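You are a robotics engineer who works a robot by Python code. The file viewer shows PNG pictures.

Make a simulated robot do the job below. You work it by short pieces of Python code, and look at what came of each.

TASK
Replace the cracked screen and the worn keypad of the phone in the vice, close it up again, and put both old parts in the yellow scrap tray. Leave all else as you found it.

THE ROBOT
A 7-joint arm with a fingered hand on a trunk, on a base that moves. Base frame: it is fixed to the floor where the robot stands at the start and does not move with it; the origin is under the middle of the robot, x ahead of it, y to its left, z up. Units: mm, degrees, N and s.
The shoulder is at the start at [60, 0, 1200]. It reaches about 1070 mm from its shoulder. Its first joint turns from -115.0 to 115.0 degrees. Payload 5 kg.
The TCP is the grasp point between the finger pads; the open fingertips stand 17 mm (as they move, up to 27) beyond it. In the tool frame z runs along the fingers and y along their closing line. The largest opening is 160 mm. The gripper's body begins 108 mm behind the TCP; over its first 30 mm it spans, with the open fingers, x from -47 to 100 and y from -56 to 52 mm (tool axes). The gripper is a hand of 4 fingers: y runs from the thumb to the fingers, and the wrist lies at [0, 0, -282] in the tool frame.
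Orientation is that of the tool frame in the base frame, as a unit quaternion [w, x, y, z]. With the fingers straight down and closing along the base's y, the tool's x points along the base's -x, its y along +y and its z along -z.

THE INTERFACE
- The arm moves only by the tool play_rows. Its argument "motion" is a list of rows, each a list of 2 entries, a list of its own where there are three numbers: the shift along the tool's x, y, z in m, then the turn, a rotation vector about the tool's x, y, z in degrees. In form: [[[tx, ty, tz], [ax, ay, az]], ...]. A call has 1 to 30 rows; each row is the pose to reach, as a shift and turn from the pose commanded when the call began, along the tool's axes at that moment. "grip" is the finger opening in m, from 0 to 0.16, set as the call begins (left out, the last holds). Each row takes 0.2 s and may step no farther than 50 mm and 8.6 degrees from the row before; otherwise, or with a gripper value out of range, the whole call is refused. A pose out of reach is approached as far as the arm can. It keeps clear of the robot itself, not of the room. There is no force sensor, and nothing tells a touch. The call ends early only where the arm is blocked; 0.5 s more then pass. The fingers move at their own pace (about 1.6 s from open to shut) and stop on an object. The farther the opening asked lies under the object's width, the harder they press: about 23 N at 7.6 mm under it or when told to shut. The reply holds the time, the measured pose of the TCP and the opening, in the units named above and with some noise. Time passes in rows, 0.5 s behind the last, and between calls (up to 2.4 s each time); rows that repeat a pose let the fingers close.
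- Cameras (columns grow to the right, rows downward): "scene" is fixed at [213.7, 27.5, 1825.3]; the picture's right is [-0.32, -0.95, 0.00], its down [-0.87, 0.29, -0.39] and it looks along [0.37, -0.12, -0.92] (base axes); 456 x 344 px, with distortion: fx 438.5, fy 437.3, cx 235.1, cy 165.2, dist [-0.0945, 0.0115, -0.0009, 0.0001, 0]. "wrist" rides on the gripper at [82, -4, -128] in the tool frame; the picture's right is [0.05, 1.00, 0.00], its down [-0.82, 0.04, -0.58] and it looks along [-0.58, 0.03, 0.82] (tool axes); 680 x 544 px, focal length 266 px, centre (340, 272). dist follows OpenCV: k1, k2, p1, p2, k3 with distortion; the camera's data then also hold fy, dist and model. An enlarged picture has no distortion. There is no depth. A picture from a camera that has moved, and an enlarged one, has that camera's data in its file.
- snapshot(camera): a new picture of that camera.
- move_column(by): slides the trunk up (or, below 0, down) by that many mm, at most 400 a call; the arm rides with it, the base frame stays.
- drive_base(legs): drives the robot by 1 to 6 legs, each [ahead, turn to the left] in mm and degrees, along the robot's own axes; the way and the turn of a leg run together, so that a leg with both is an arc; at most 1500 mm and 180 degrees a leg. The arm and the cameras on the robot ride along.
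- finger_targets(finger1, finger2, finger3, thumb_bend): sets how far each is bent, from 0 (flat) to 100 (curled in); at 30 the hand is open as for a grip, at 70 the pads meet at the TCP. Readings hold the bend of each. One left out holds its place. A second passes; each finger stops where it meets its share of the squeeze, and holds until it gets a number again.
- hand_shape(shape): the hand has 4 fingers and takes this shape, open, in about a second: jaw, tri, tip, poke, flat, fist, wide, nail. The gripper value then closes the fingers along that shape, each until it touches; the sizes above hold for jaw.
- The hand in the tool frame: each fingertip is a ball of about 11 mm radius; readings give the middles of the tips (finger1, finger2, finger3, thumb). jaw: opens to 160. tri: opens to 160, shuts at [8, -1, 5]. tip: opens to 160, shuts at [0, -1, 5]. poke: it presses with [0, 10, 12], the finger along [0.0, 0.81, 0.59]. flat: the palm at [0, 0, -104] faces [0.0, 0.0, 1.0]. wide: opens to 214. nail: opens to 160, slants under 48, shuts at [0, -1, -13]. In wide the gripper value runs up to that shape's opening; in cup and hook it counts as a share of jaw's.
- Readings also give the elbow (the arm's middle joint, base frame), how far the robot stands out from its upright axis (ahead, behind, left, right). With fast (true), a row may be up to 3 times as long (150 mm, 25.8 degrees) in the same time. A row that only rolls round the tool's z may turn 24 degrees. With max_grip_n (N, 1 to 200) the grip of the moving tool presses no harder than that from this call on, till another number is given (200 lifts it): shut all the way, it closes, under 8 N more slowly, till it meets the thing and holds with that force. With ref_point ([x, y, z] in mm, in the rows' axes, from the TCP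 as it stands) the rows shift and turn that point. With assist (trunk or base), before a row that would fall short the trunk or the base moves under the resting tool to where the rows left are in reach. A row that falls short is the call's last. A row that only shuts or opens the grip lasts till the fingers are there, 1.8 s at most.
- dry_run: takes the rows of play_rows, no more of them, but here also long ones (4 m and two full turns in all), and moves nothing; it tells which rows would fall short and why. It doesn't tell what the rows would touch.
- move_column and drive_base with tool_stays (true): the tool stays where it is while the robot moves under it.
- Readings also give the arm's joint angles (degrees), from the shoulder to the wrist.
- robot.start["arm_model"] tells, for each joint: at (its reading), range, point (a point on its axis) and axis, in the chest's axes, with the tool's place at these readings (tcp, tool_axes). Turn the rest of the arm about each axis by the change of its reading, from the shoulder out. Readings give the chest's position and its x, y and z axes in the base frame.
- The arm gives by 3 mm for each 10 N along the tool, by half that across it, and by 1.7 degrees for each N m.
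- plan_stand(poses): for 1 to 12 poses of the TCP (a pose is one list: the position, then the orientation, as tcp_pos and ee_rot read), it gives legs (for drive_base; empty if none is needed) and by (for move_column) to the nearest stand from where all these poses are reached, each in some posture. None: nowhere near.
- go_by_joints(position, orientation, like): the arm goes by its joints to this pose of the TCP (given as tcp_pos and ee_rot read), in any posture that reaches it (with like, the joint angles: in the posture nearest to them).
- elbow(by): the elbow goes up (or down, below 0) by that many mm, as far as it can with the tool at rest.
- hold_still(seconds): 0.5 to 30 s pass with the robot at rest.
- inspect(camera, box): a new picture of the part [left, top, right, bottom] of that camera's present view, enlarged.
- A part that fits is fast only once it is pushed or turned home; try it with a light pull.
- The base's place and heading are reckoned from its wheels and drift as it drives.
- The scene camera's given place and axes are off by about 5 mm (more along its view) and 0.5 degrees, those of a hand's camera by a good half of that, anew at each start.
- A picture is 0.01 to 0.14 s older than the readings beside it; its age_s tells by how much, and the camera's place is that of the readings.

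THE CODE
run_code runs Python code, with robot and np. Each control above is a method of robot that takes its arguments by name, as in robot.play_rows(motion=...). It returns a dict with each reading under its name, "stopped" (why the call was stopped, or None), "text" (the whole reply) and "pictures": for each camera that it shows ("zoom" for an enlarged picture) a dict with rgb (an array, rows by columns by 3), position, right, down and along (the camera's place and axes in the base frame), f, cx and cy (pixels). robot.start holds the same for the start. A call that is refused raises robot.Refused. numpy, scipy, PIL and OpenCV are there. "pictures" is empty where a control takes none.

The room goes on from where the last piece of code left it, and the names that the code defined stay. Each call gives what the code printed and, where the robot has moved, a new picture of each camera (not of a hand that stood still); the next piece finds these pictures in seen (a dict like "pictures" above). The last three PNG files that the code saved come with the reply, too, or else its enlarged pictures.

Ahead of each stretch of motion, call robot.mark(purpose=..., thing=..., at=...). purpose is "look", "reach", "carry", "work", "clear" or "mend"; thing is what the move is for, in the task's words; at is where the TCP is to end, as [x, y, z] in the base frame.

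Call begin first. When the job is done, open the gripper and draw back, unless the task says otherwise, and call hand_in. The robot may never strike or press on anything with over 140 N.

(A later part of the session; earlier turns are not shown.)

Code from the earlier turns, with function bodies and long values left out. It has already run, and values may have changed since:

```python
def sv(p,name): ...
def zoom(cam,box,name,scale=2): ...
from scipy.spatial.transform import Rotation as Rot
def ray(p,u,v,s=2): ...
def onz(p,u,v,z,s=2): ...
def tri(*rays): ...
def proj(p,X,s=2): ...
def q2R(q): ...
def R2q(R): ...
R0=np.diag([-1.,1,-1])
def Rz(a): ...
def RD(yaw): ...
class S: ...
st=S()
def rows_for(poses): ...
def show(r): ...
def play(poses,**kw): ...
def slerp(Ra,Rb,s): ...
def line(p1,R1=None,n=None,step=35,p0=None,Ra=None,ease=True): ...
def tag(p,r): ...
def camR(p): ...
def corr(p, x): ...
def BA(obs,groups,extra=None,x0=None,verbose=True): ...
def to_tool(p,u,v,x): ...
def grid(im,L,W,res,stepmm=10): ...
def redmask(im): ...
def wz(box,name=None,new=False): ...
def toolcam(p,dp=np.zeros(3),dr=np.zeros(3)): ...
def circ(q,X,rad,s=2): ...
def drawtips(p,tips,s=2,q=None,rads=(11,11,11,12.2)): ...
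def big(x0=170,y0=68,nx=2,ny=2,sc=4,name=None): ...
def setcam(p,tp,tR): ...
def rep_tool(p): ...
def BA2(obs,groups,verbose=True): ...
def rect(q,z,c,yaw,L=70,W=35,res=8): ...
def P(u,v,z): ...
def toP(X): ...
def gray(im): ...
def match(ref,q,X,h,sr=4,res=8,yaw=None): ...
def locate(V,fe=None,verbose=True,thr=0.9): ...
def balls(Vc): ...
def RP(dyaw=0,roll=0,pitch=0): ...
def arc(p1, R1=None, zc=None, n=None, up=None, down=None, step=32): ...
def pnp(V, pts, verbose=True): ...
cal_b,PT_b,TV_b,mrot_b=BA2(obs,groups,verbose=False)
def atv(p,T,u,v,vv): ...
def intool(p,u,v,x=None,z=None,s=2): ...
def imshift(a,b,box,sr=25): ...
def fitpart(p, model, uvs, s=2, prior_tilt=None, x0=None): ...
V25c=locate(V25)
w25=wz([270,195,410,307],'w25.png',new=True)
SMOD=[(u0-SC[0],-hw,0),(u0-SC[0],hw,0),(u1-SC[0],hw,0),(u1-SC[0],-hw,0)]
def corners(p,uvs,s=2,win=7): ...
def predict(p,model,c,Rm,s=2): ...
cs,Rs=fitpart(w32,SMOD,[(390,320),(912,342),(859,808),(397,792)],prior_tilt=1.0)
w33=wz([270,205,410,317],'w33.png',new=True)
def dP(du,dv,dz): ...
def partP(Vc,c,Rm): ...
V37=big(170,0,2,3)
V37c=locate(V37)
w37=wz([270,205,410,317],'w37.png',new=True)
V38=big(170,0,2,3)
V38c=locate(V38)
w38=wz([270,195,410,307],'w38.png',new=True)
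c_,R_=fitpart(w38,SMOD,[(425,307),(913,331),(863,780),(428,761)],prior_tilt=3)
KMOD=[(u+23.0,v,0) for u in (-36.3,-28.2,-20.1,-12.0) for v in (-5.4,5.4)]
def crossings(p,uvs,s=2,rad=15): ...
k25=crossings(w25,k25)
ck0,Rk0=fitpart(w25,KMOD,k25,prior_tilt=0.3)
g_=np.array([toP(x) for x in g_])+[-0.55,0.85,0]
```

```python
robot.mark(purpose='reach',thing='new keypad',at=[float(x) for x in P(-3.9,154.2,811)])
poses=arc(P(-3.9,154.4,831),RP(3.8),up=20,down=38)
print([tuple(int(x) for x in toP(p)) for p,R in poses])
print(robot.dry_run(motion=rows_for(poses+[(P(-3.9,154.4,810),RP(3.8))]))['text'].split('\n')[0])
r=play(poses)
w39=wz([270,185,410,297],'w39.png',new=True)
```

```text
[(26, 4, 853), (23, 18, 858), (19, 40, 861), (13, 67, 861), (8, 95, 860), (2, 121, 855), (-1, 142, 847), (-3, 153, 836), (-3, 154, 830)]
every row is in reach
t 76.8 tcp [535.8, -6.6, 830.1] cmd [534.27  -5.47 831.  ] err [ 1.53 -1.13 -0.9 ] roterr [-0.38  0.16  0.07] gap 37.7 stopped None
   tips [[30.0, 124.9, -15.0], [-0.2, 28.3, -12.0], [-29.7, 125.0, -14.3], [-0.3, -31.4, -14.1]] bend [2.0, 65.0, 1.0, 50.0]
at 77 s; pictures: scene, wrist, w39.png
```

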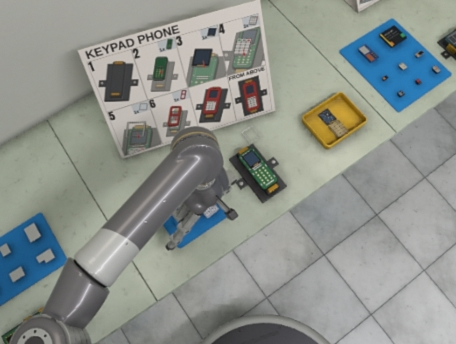

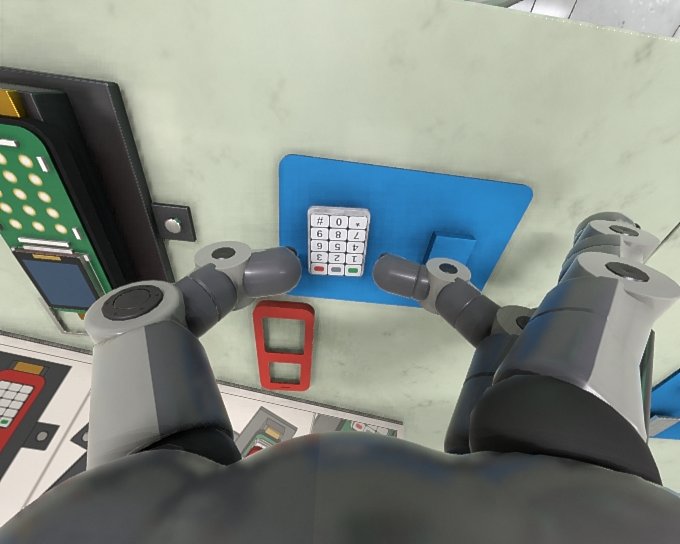

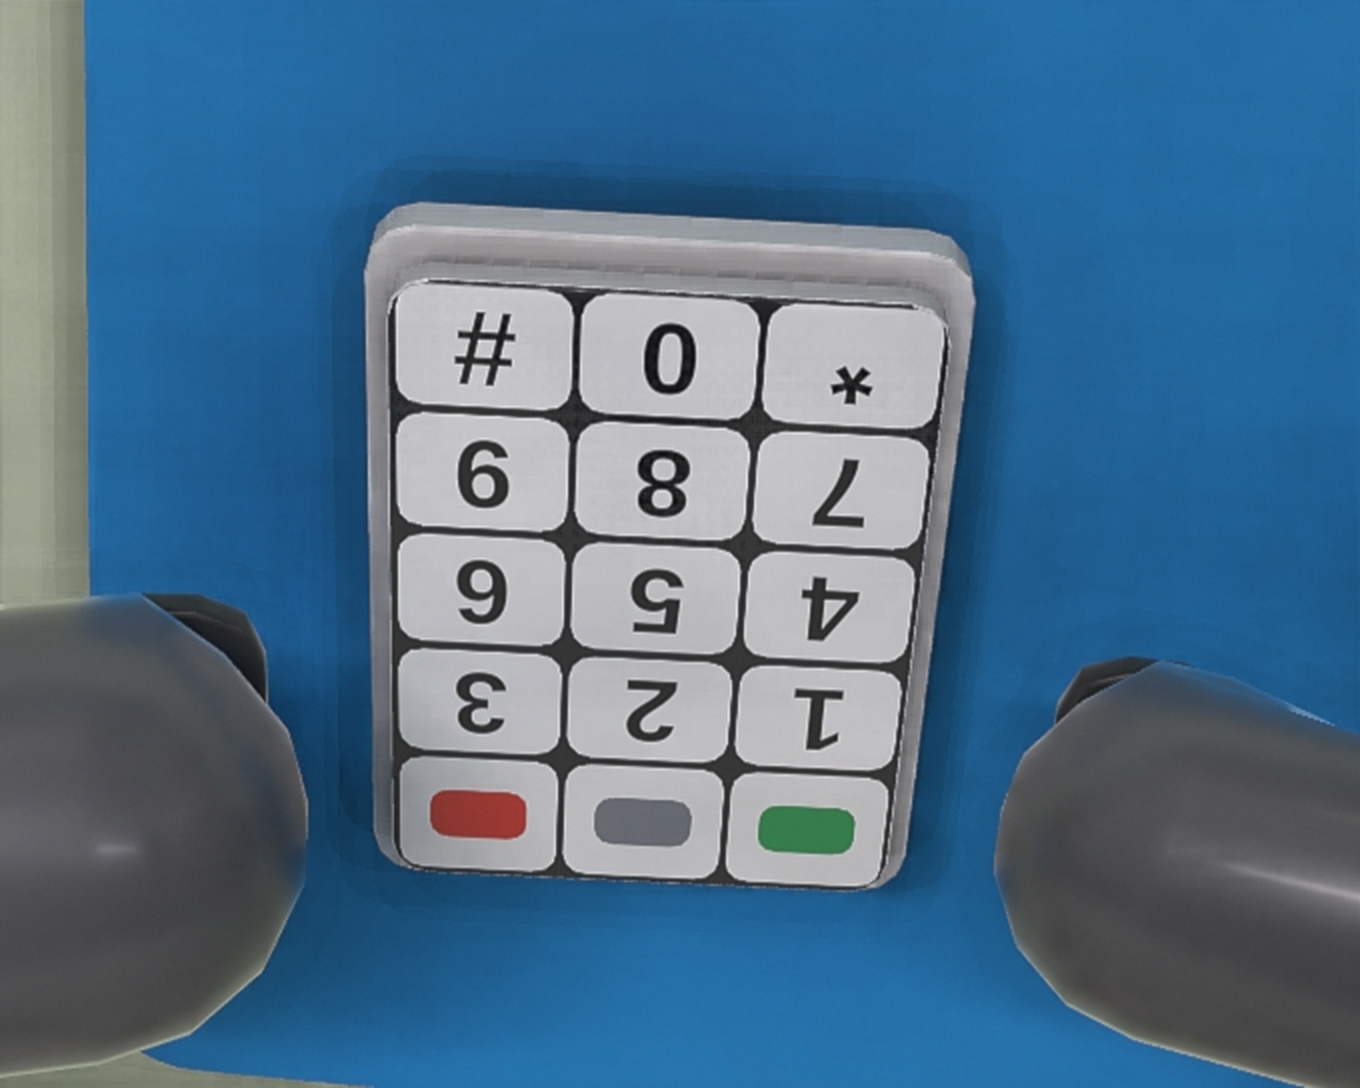

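```python
k39=crossings(w39,[(575,415),(757,425),(570,538),(746,547),(566,651),(735,660),(562,758),(726,767)])
ck,Rk=fitpart(w39,KMOD,k39,prior_tilt=0.4)
yk=Rot.from_matrix(R0@Rk).as_euler('xyz',degrees=True)[2]+0.17
d=ck-np.array([0,-1.1,-7.5]); print(d,yk)
r=play(line(st.p+st.R@d,RP(3.8+yk),n=5),grip=0.034)
w40=wz([270,195,410,307],'w40.png',new=True)
def refit(p,c,Rm,tilt=0.4):
    return fitpart(p,KMOD,crossings(p,predict(p,KMOD,c,Rm)),prior_tilt=tilt)
ck,Rk=refit(w40,np.array([0,-1.1,-7.5]),R0.T)
```

```text
part centre(tool) [ 0.14 -0.87 11.75] roll,pitch,yaw [ 0.05 -0.11 -0.04] sd [0.33 0.04 0.58 0.36 0.35 0.19] res 0.46809938983892607
[ 0.14  0.23 19.25] 0.1271559442399468
t 78.1 tcp [535.7, -6.2, 808.6] cmd [534.06  -5.31 811.75] err [ 1.64 -0.89 -3.15] roterr [-0.27  0.18 -0.06] gap 33.7 stopped None
   tips [[30.0, 124.9, -15.0], [0.0, 28.0, -11.2], [-29.7, 125.0, -14.3], [0.7, -28.7, -13.7]] bend [1.0, 66.0, 1.0, 52.0]
part centre(tool) [ 0.23 -1.55 -8.28] roll,pitch,yaw [-0.05 -0.12 -0.07] sd [0.32 0.03 0.48 0.34 0.33 0.17] res 0.3704587018195298
at 78 s; pictures: scene, wrist, w40.png
```

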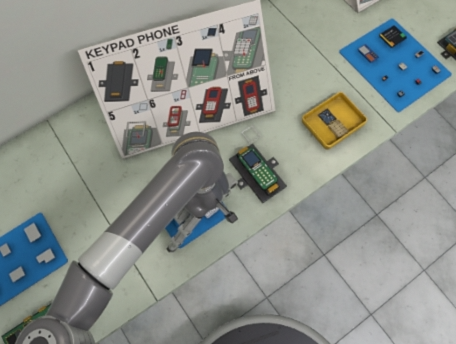

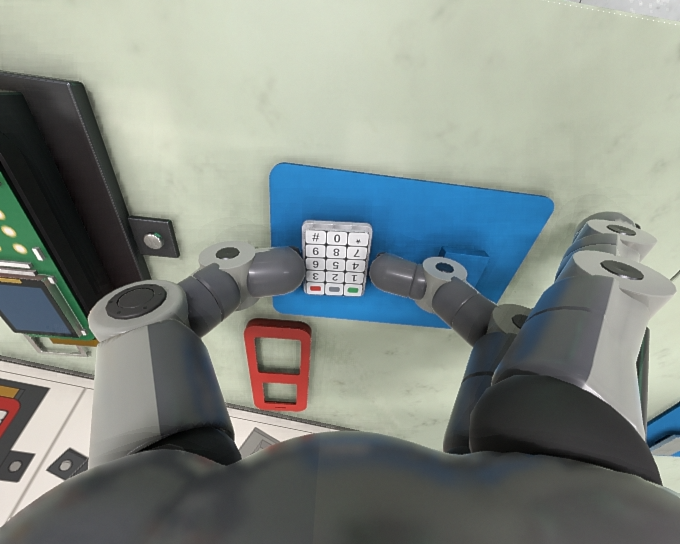

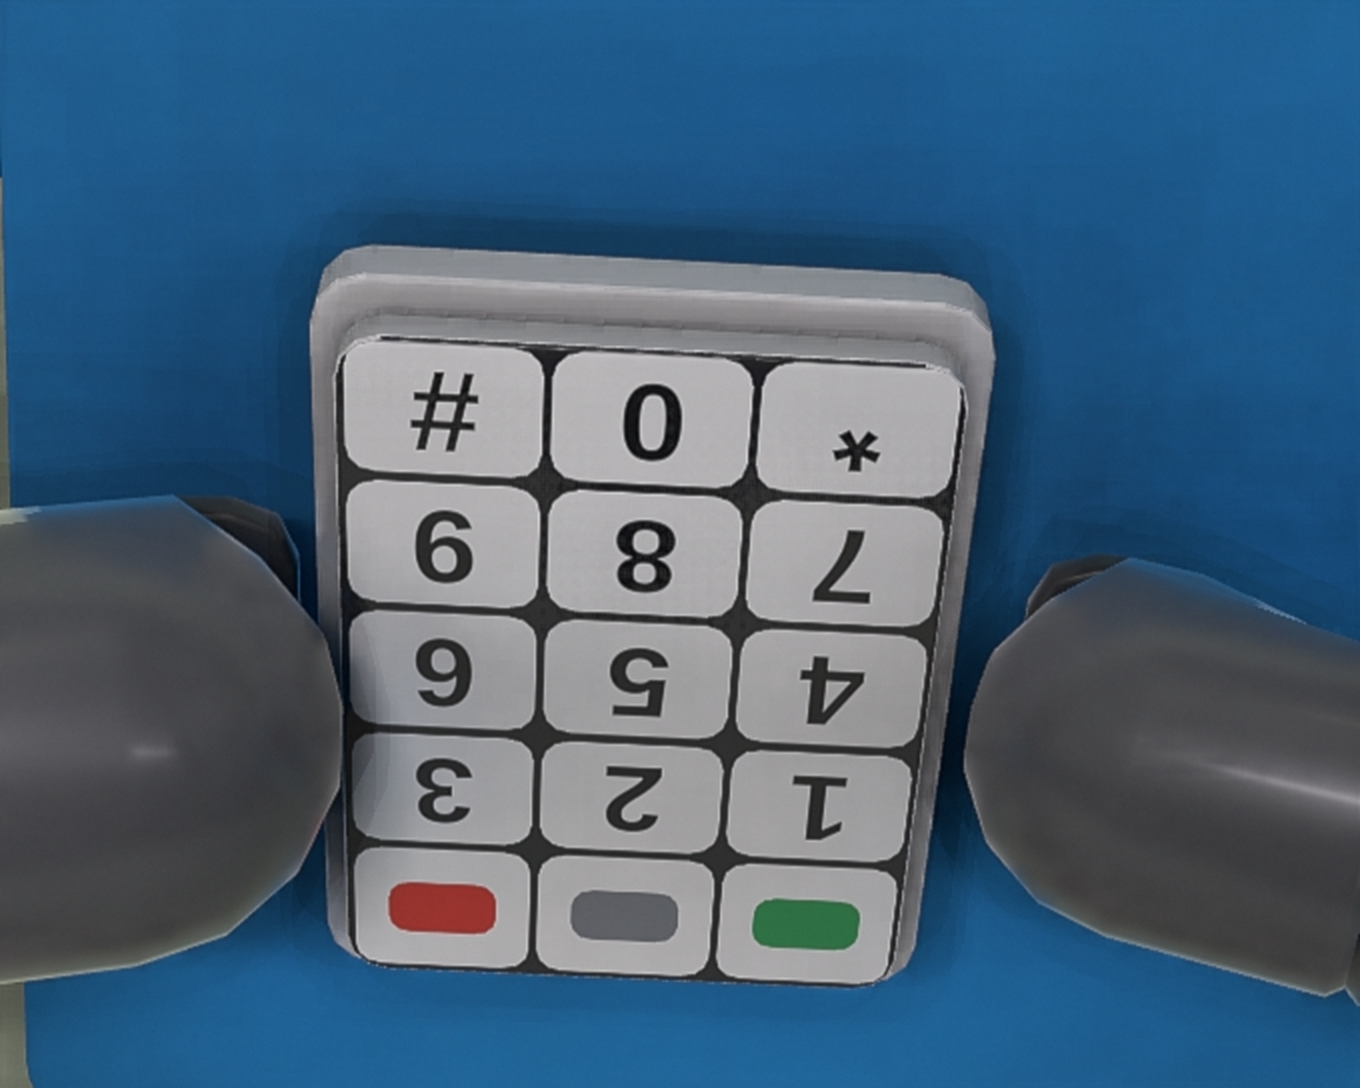

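```python
tgt=st.p+st.R@np.array([0.1,-0.6,-1.1])
r=play([(tgt,st.R)]*4,grip=0.018,max_grip_n=7.5)
w41=wz([270,195,410,307],'w41.png',new=True); ck,Rk=refit(w41,ck+[0,0.5,1],Rk,2)
robot.mark(purpose='carry',thing='new keypad',at=[float(x) for x in P(-22.8,1,834.6)])
r=play([(st.p+[0,0,dz],st.R) for dz in (1.5,5,11,18)])
w42=wz([270,195,410,307],'w42.png',new=True); ck,Rk=refit(w42,ck,Rk,2)
```

```text
t 79.4 tcp [534.1, -6.6, 810.6] cmd [534.17  -5.91 812.85] err [-0.07 -0.69 -2.25] roterr [-0.27  0.18 -0.06] gap 27.6 stopped None
   tips [[30.5, 111.0, -3.7], [0.5, 23.0, -12.6], [-30.0, 111.0, -3.7], [0.7, -27.2, -13.7]] bend [14.0, 69.0, 14.0, 53.0]
part centre(tool) [ 0.07 -1.38 -7.66] roll,pitch,yaw [-0.37 -0.22 -0.06] sd [0.41 0.03 0.62 0.61 0.55 0.19] res 0.08119968785194942
t 80.5 tcp [535.7, -7.8, 828.4] cmd [534.17  -5.91 830.85] err [ 1.53 -1.89 -2.45] roterr [-0.25  0.07 -0.06] gap 26.0 stopped None
   tips [[29.9, 100.4, 3.2], [-0.3, 23.2, -11.3], [-29.9, 100.3, 3.3], [0.7, -27.2, -13.7]] bend [22.0, 69.0, 22.0, 53.0]
part centre(tool) [-0.11 -1.33 -7.14] roll,pitch,yaw [-0.81 -0.24  0.03] sd [0.42 0.03 0.63 0.61 0.56 0.19] res 0.1300540936950938
at 81 s; pictures: scene, wrist, w41.png, w42.png
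```

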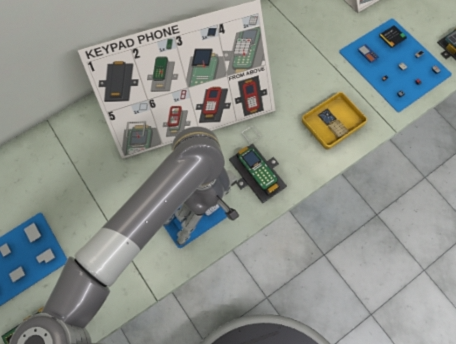

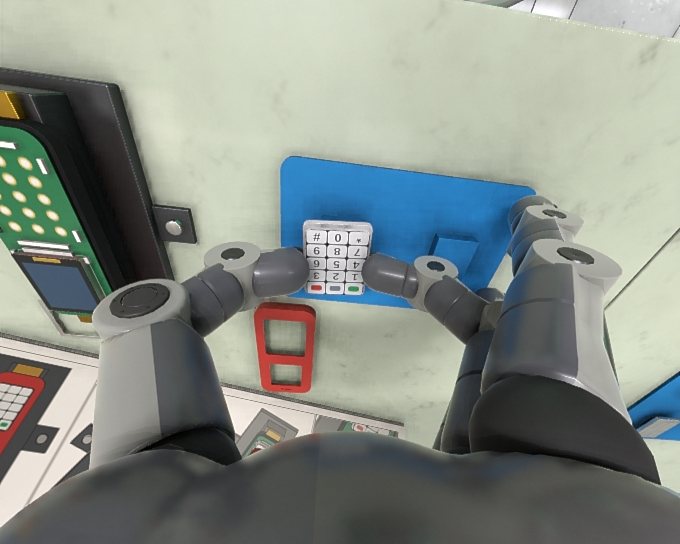

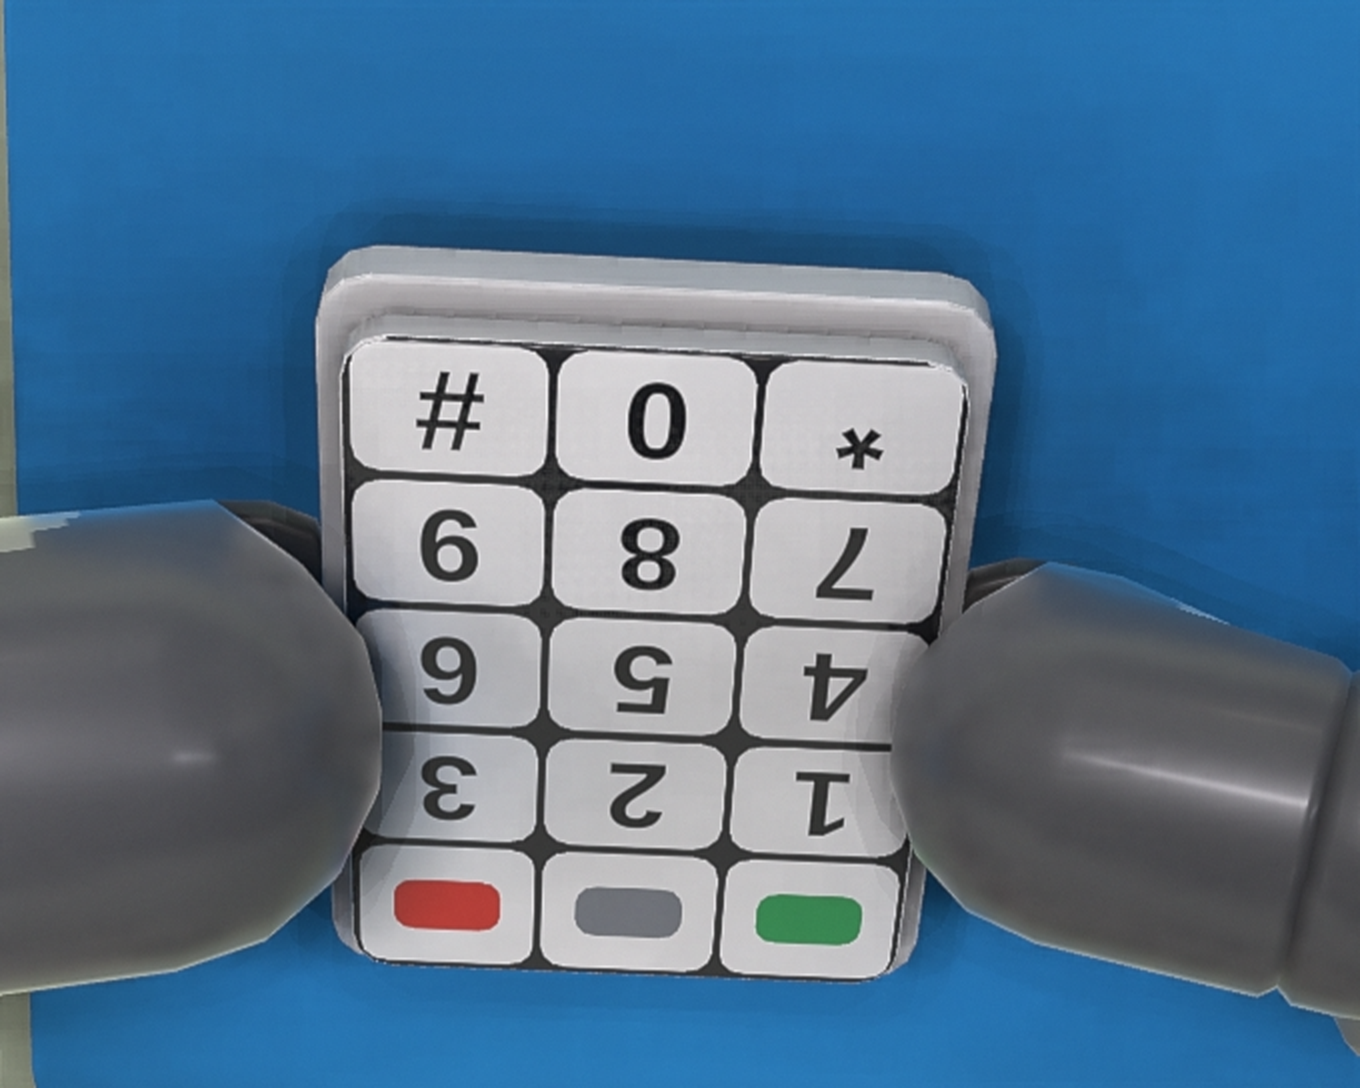

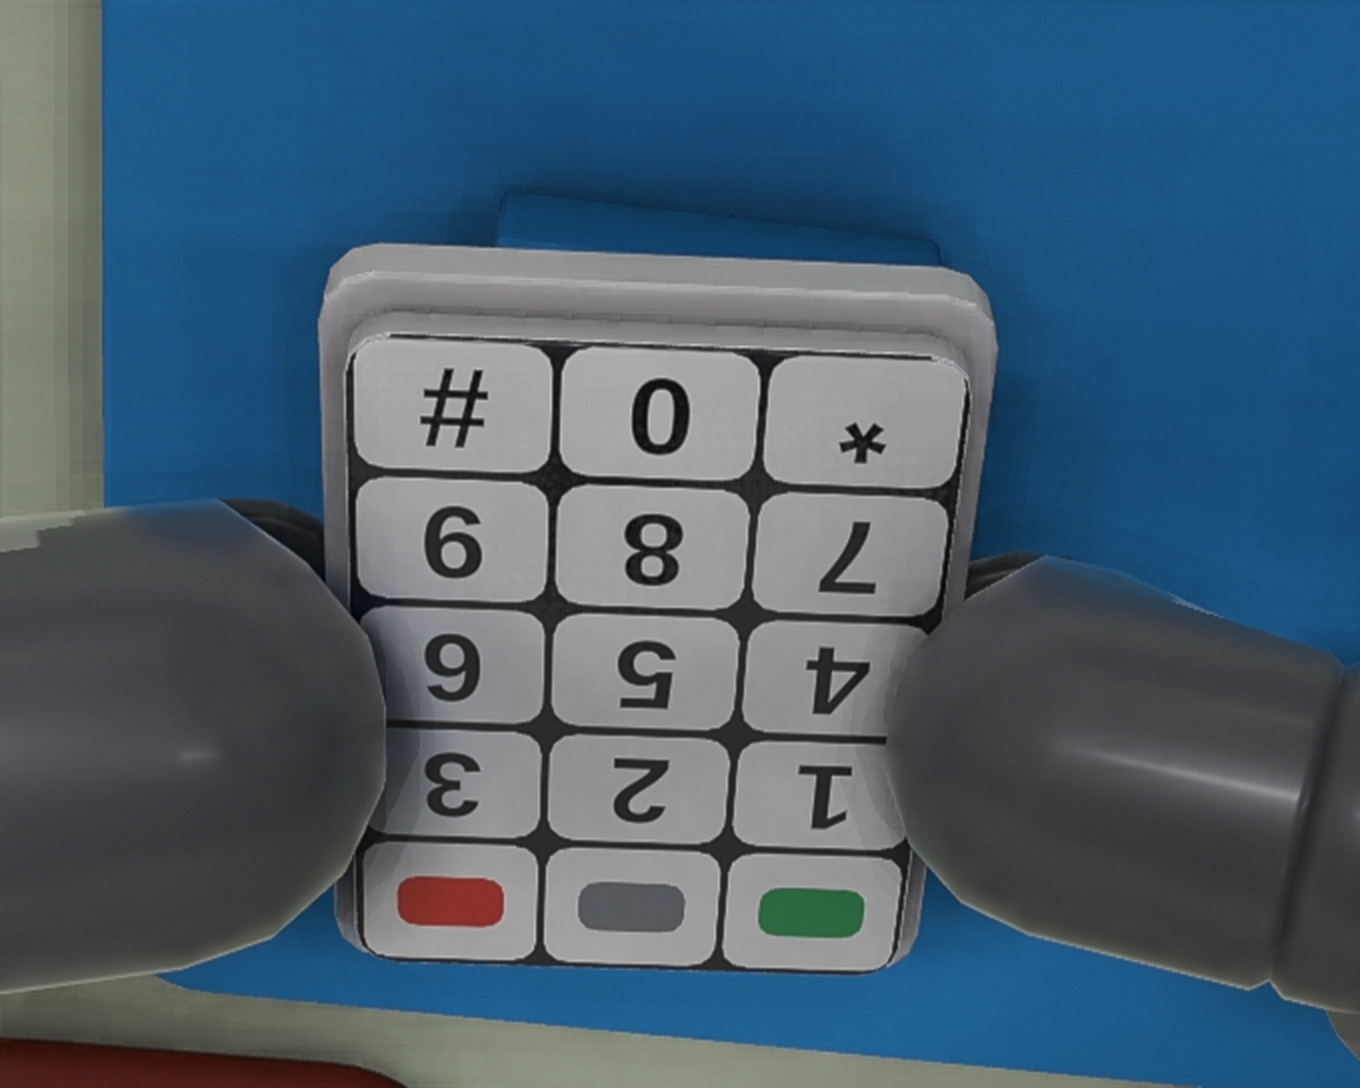

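```python
FK=[(V25c,P(*a),h) for a,h in [((-71,37.5,807.7),5),((-71,-37.5,807.7),5),((71,37.5,807.7),3),((71,-37.5,807.7),3),((-66,13,830),3),((-66,-13,830),3),((-57,13,830),2.5),((-57,-13,830),2.5),((-52,19.5,834),3),((-52,-19.5,834),3),((-49.5,12,835.5),1.8),((-49.5,-12,835.5),1.8),((66,13,830),2.5),((66,-13,830),2.5)]]
poses=arc(P(-23.0,1.3,842.0),RP(-0.25,0.5),up=48,down=30)
print([tuple(int(x) for x in toP(p)) for p,R in poses])
r=play(poses)
V43=big(170,0,2,3); V43c=locate(V43,FK)
w43=wz([270,195,410,307],'w43.png',new=True); ck,Rk=refit(w43,ck,Rk,2); partP(V43c,ck,Rk)
```

```text
[(-4, 153, 836), (-5, 143, 849), (-7, 122, 859), (-11, 95, 864), (-14, 66, 865), (-18, 38, 862), (-21, 16, 856), (-22, 3, 847), (-22, 1, 841)]
t 82.7 tcp [560.6, -158.9, 840.7] cmd [ 560.1  -157.58  842.  ] err [ 0.5  -1.32 -1.3 ] roterr [-0.08  0.26  0.05] gap 26.0 stopped None
   tips [[29.9, 100.4, 3.2], [-0.3, 23.2, -11.3], [-29.9, 100.3, 3.3], [0.7, -27.2, -13.7]] bend [22.0, 69.0, 22.0, 53.0]
located: phone uvz [-22.27   0.94 841.43] true-cmd [ 0.73 -0.36 -0.57] true-rep [-0.97  0.11 -0.33] rot-cmd [-0.08  0.23 -0.02] n 13 px [0.2 0.1 0.3 0.1 0.4 0.4 0.4 0.1 1.3 0.2 0.3 0.2 0. ]
part centre(tool) [-0.15 -1.29 -7.04] roll,pitch,yaw [-0.86 -0.25  0.07] sd [0.42 0.03 0.63 0.61 0.56 0.19] res 0.12551665059845618
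part at [-22.1   -0.4  848.46] rpy [-0.45 -0.02 -0.21]
at 83 s; pictures: scene, wrist, w43.png
```

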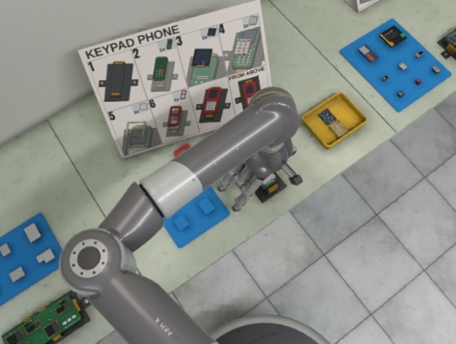

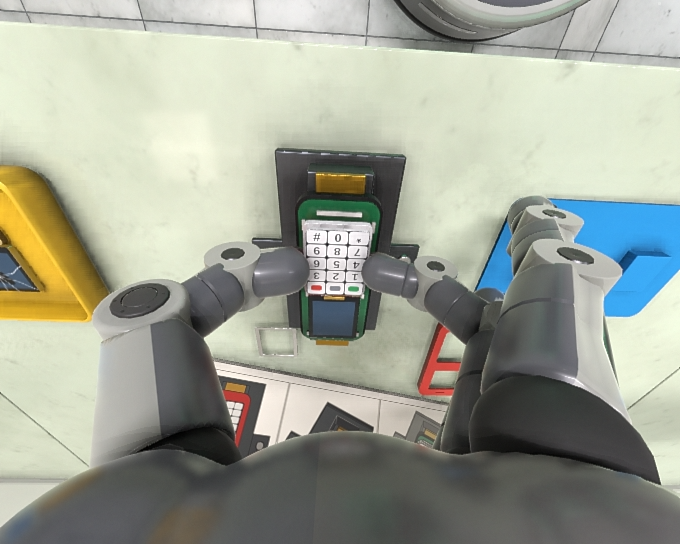

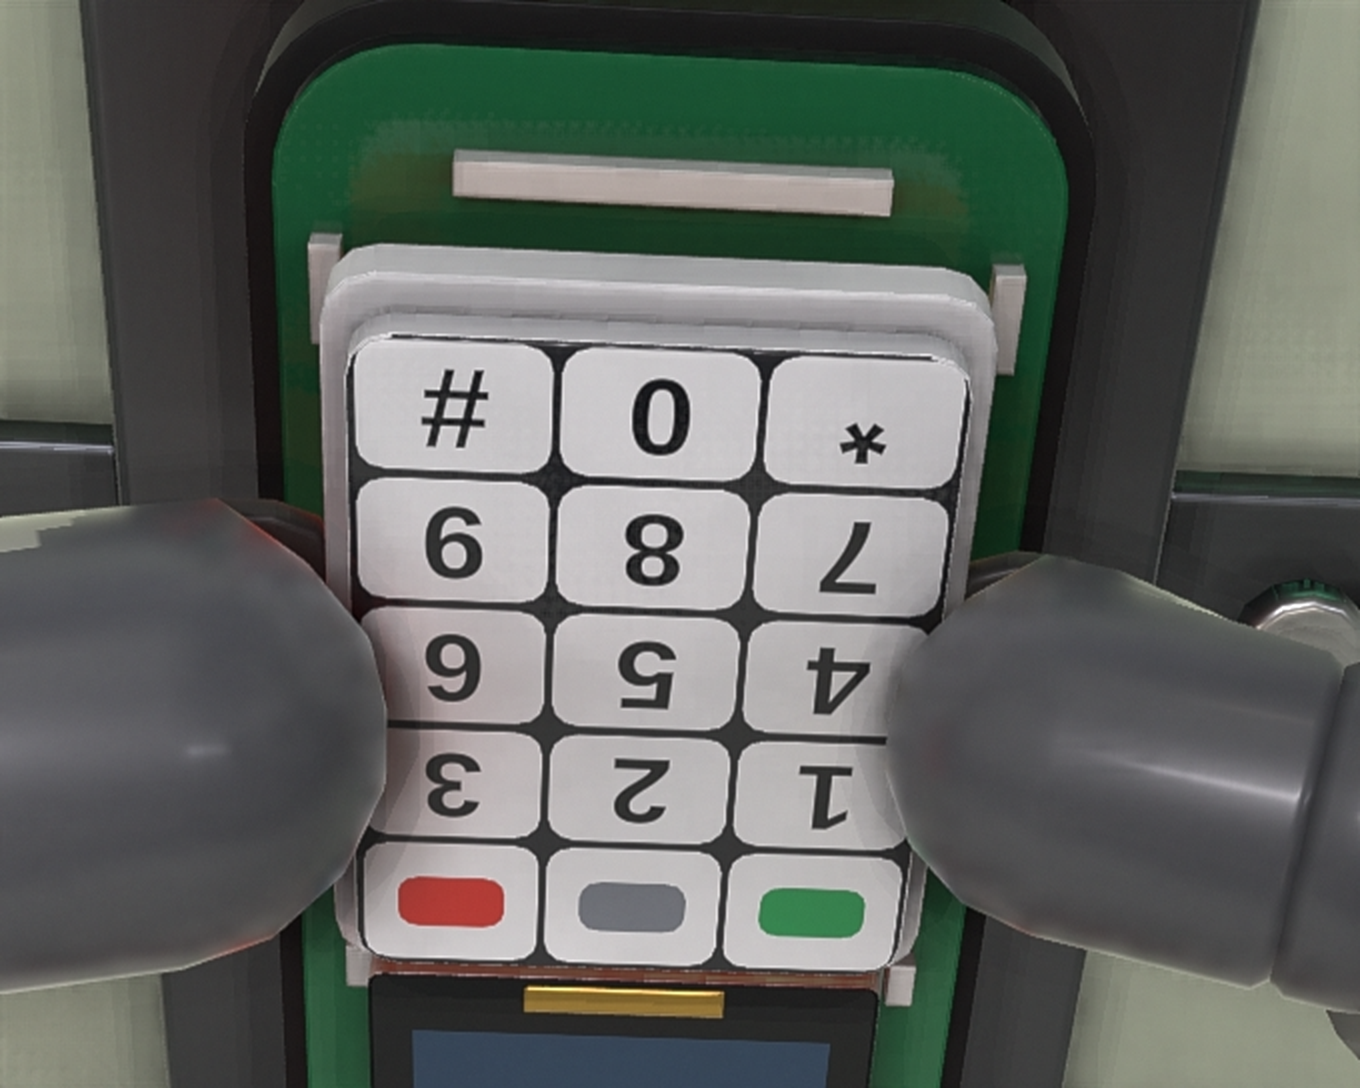

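```python
def kstep(rows,name):
    global ck,Rk
    r=play([(dP(*d),st.R) for d in rows])
    V=big(170,0,2,3); Vc=locate(V,FK)
    w=wz([270,195,410,307],name,new=True); ck,Rk=refit(w,ck,Rk,2); partP(Vc,ck,Rk); return Vc,w
V44c,w44=kstep([(-0.5,0.35,-1.8),(-0.5,0.35,-3.4)],'w44.png')
```

```text
t 83.5 tcp [560.4, -157.5, 836.4] cmd [ 559.52 -157.39  838.6 ] err [ 0.88 -0.11 -2.2 ] roterr [-0.17  0.13  0.05] gap 26.0 stopped None
   tips [[29.9, 100.4, 3.2], [-0.3, 23.2, -11.3], [-29.9, 100.3, 3.3], [0.7, -27.2, -13.7]] bend [22.0, 69.0, 22.0, 53.0]
located: phone uvz [-23.29   1.65 837.57] true-cmd [ 0.21 -0.   -1.03] true-rep [-0.22  0.67 -0.14] rot-cmd [-0.15  0.25 -0.04] n 14 px [0.1 0.1 0.  1.  0.1 0.2 0.2 0.4 0.1 1.3 0.3 0.4 0.3 0.1]
part centre(tool) [-0.17 -1.28 -7.01] roll,pitch,yaw [-0.89 -0.27  0.07] sd [0.42 0.03 0.63 0.61 0.56 0.19] res 0.14414572732039233
part at [-23.09   0.32 844.57] rpy [-0.54 -0.02 -0.22]
at 84 s; pictures: scene, wrist, w44.png
```

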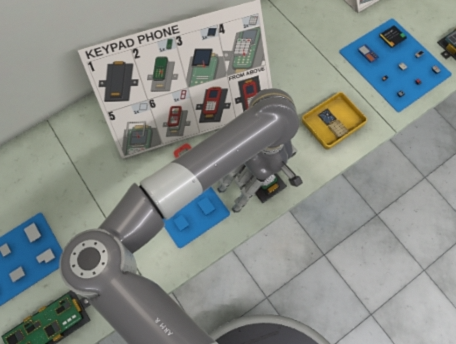

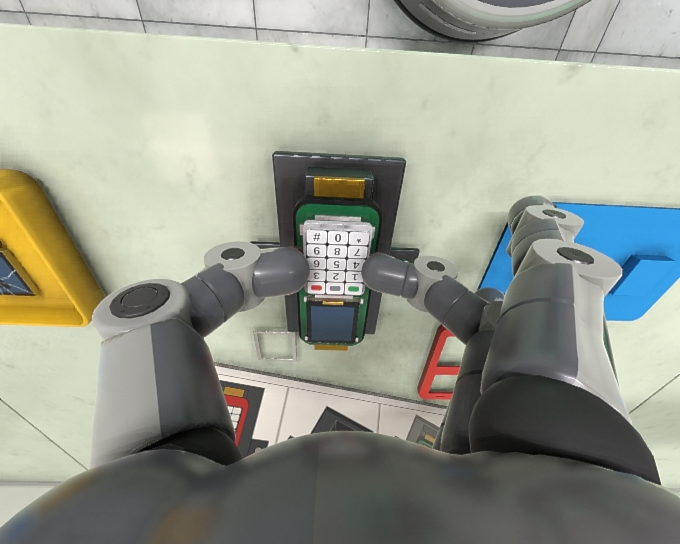

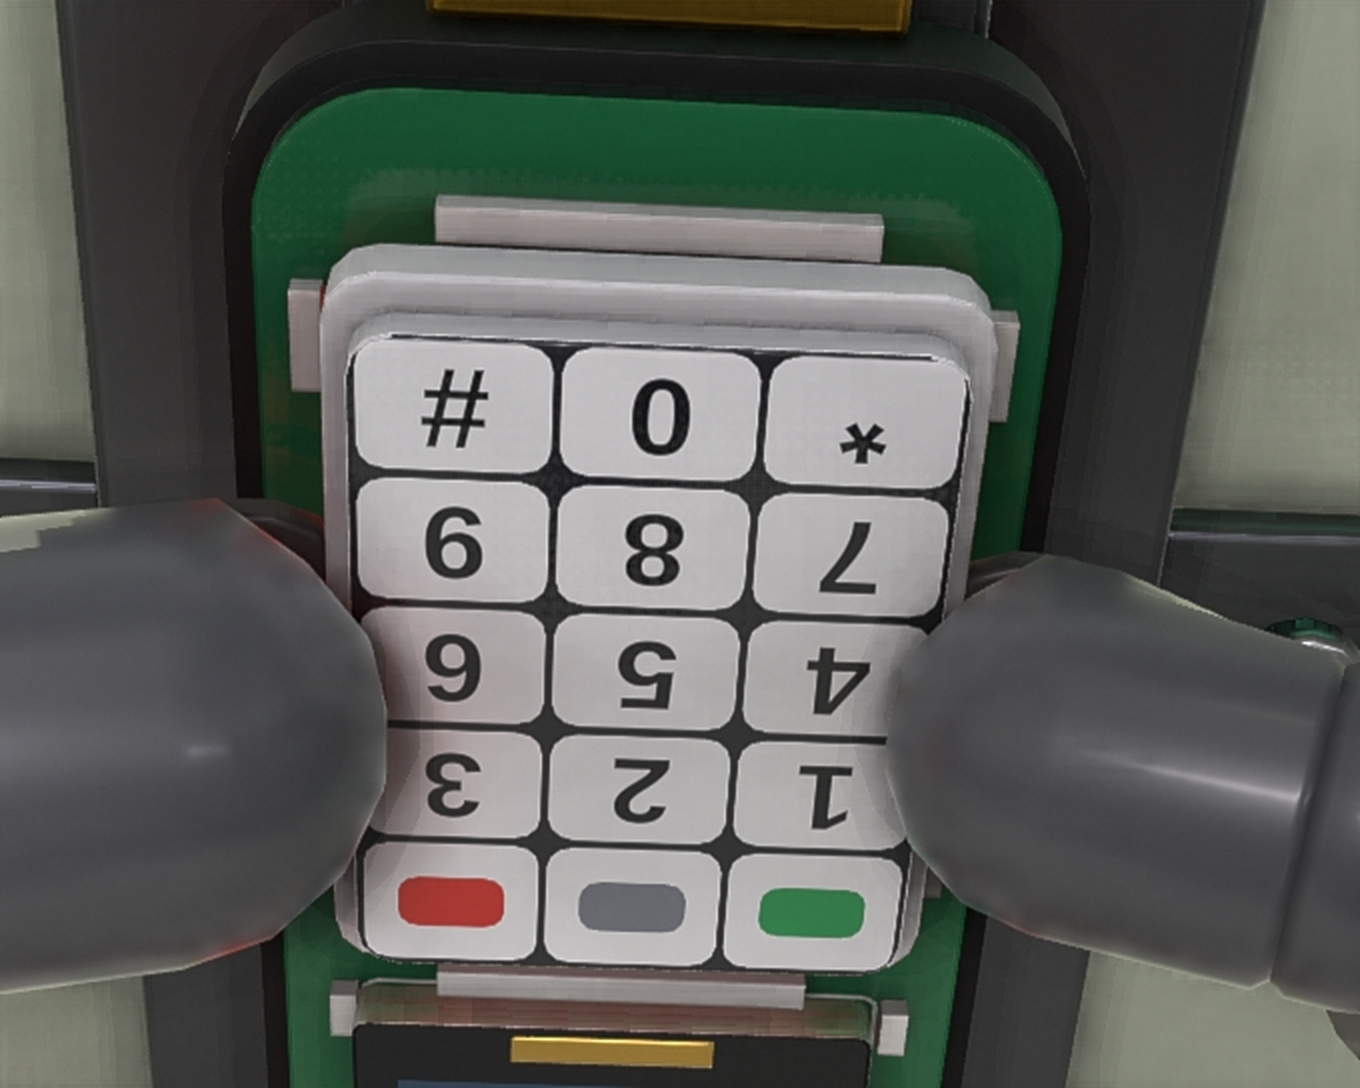

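```python
V45c,w45=kstep([(0.15,-0.15,-1.0),(0.15,-0.15,-2.1),(0.15,-0.15,-3.1)],'w45.png')
```

```text
t 84.4 tcp [560.4, -157.9, 834.1] cmd [ 559.71 -157.49  835.5 ] err [ 0.69 -0.41 -1.4 ] roterr [-0.17  0.13  0.05] gap 26.0 stopped None
   tips [[29.9, 100.4, 3.2], [-0.3, 23.2, -11.3], [-29.9, 100.3, 3.3], [0.7, -27.2, -13.7]] bend [22.0, 69.0, 22.0, 53.0]
located: phone uvz [-22.41   1.23 834.67] true-cmd [ 0.94 -0.27 -0.83] true-rep [-1.94  0.85 -0.19] rot-cmd [-0.19  0.26 -0.05] n 14 px [0.1 0.1 0.1 1.5 0.1 0.2 0.1 0.2 0.  1.3 0.2 0.1 0.3 0. ]
part centre(tool) [-0.15 -1.29 -7.1 ] roll,pitch,yaw [-0.66 -0.33  0.11] sd [0.42 0.03 0.63 0.61 0.56 0.19] res 0.12501928398705786
part at [-22.24  -0.1  841.77] rpy [-0.35 -0.07 -0.19]
at 84 s; pictures: scene, wrist, w45.png
```

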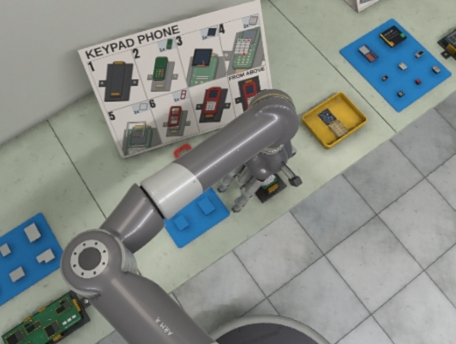

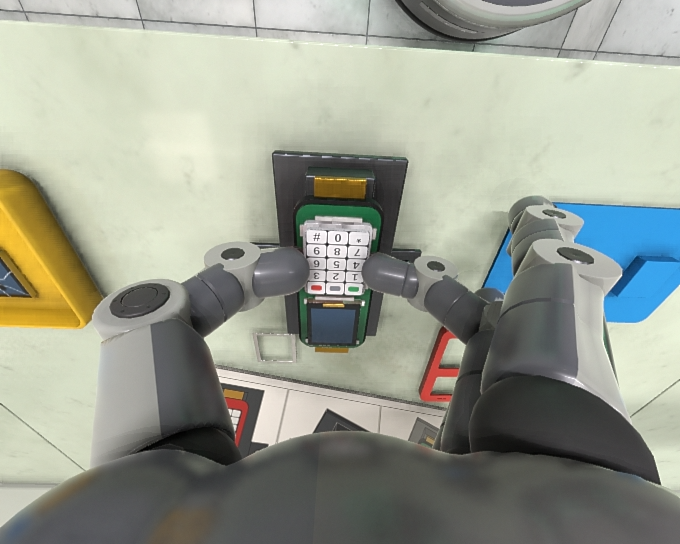

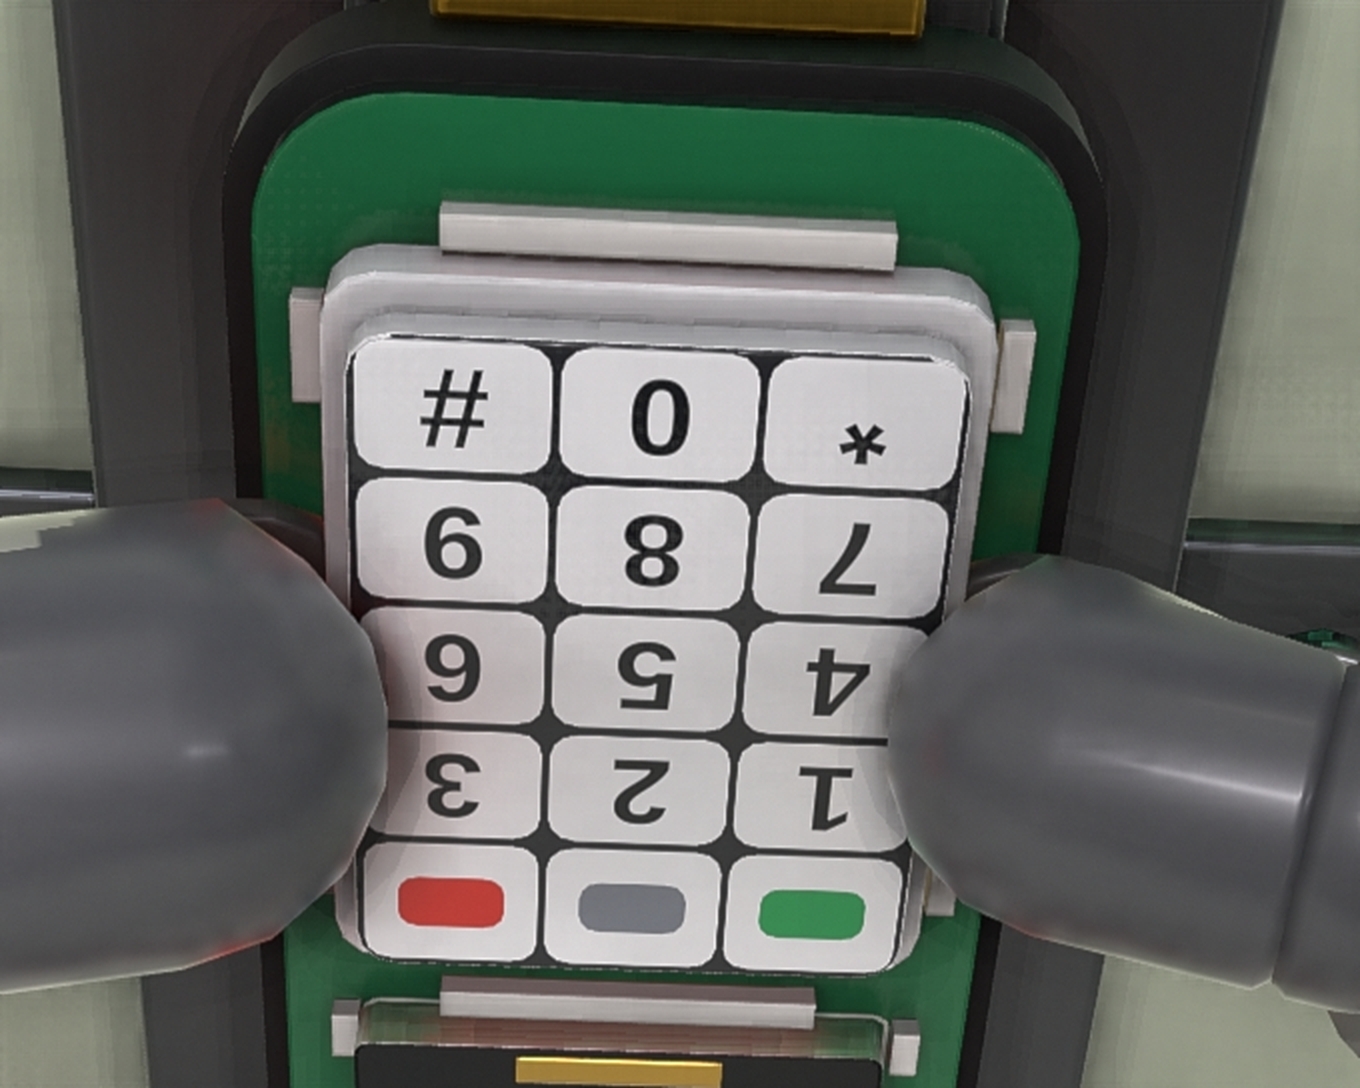

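```python
robot.mark(purpose='clear',thing='new keypad',at=[float(x) for x in dP(0,0,15)])
r=play([(dP(0,0,dz),st.R) for dz in (0.0,0.6,3,8,15)],grip=0.037)
V46=big(170,0,2,3); V46c=locate(V46,FK)
w46=wz([270,195,410,307],'w46.png',new=True)
c_,R_=refit(w46,ck+[0,0.5,14.5],Rk,2); partP(V46c,c_,R_)
w46f=wz([240,295,340,375],'w46f.png')
```

```text
t 86.7 tcp [557.8, -160.0, 850.0] cmd [ 559.71 -157.49  850.5 ] err [-1.91 -2.51 -0.5 ] roterr [-0.17  0.13  0.05] gap 36.7 stopped None
   tips [[29.5, 124.4, -15.0], [0.0, 28.6, -11.5], [-30.4, 119.8, -9.6], [-0.2, -31.9, -14.1]] bend [2.0, 66.0, 5.0, 50.0]
located: phone uvz [-24.52   1.78 849.89] true-cmd [-1.17  0.28 -0.61] true-rep [-0.2  -0.21  0.72] rot-cmd [-0.12  0.19 -0.02] n 14 px [0.3 0.1 0.3 1.2 0.2 0.3 0.3 0.1 0.1 1.2 0.3 0.3 0.1 0.4]
part centre(tool) [-1.69 -1.85  7.68] roll,pitch,yaw [-0.35 -0.99  0.28] sd [0.46 0.03 0.76 0.72 0.67 0.2 ] res 0.718885218568289
part at [-22.87  -0.03 842.2 ] rpy [ 0.03 -0.8   0.01]
at 87 s; pictures: scene, wrist, w46.png, w46f.png
```

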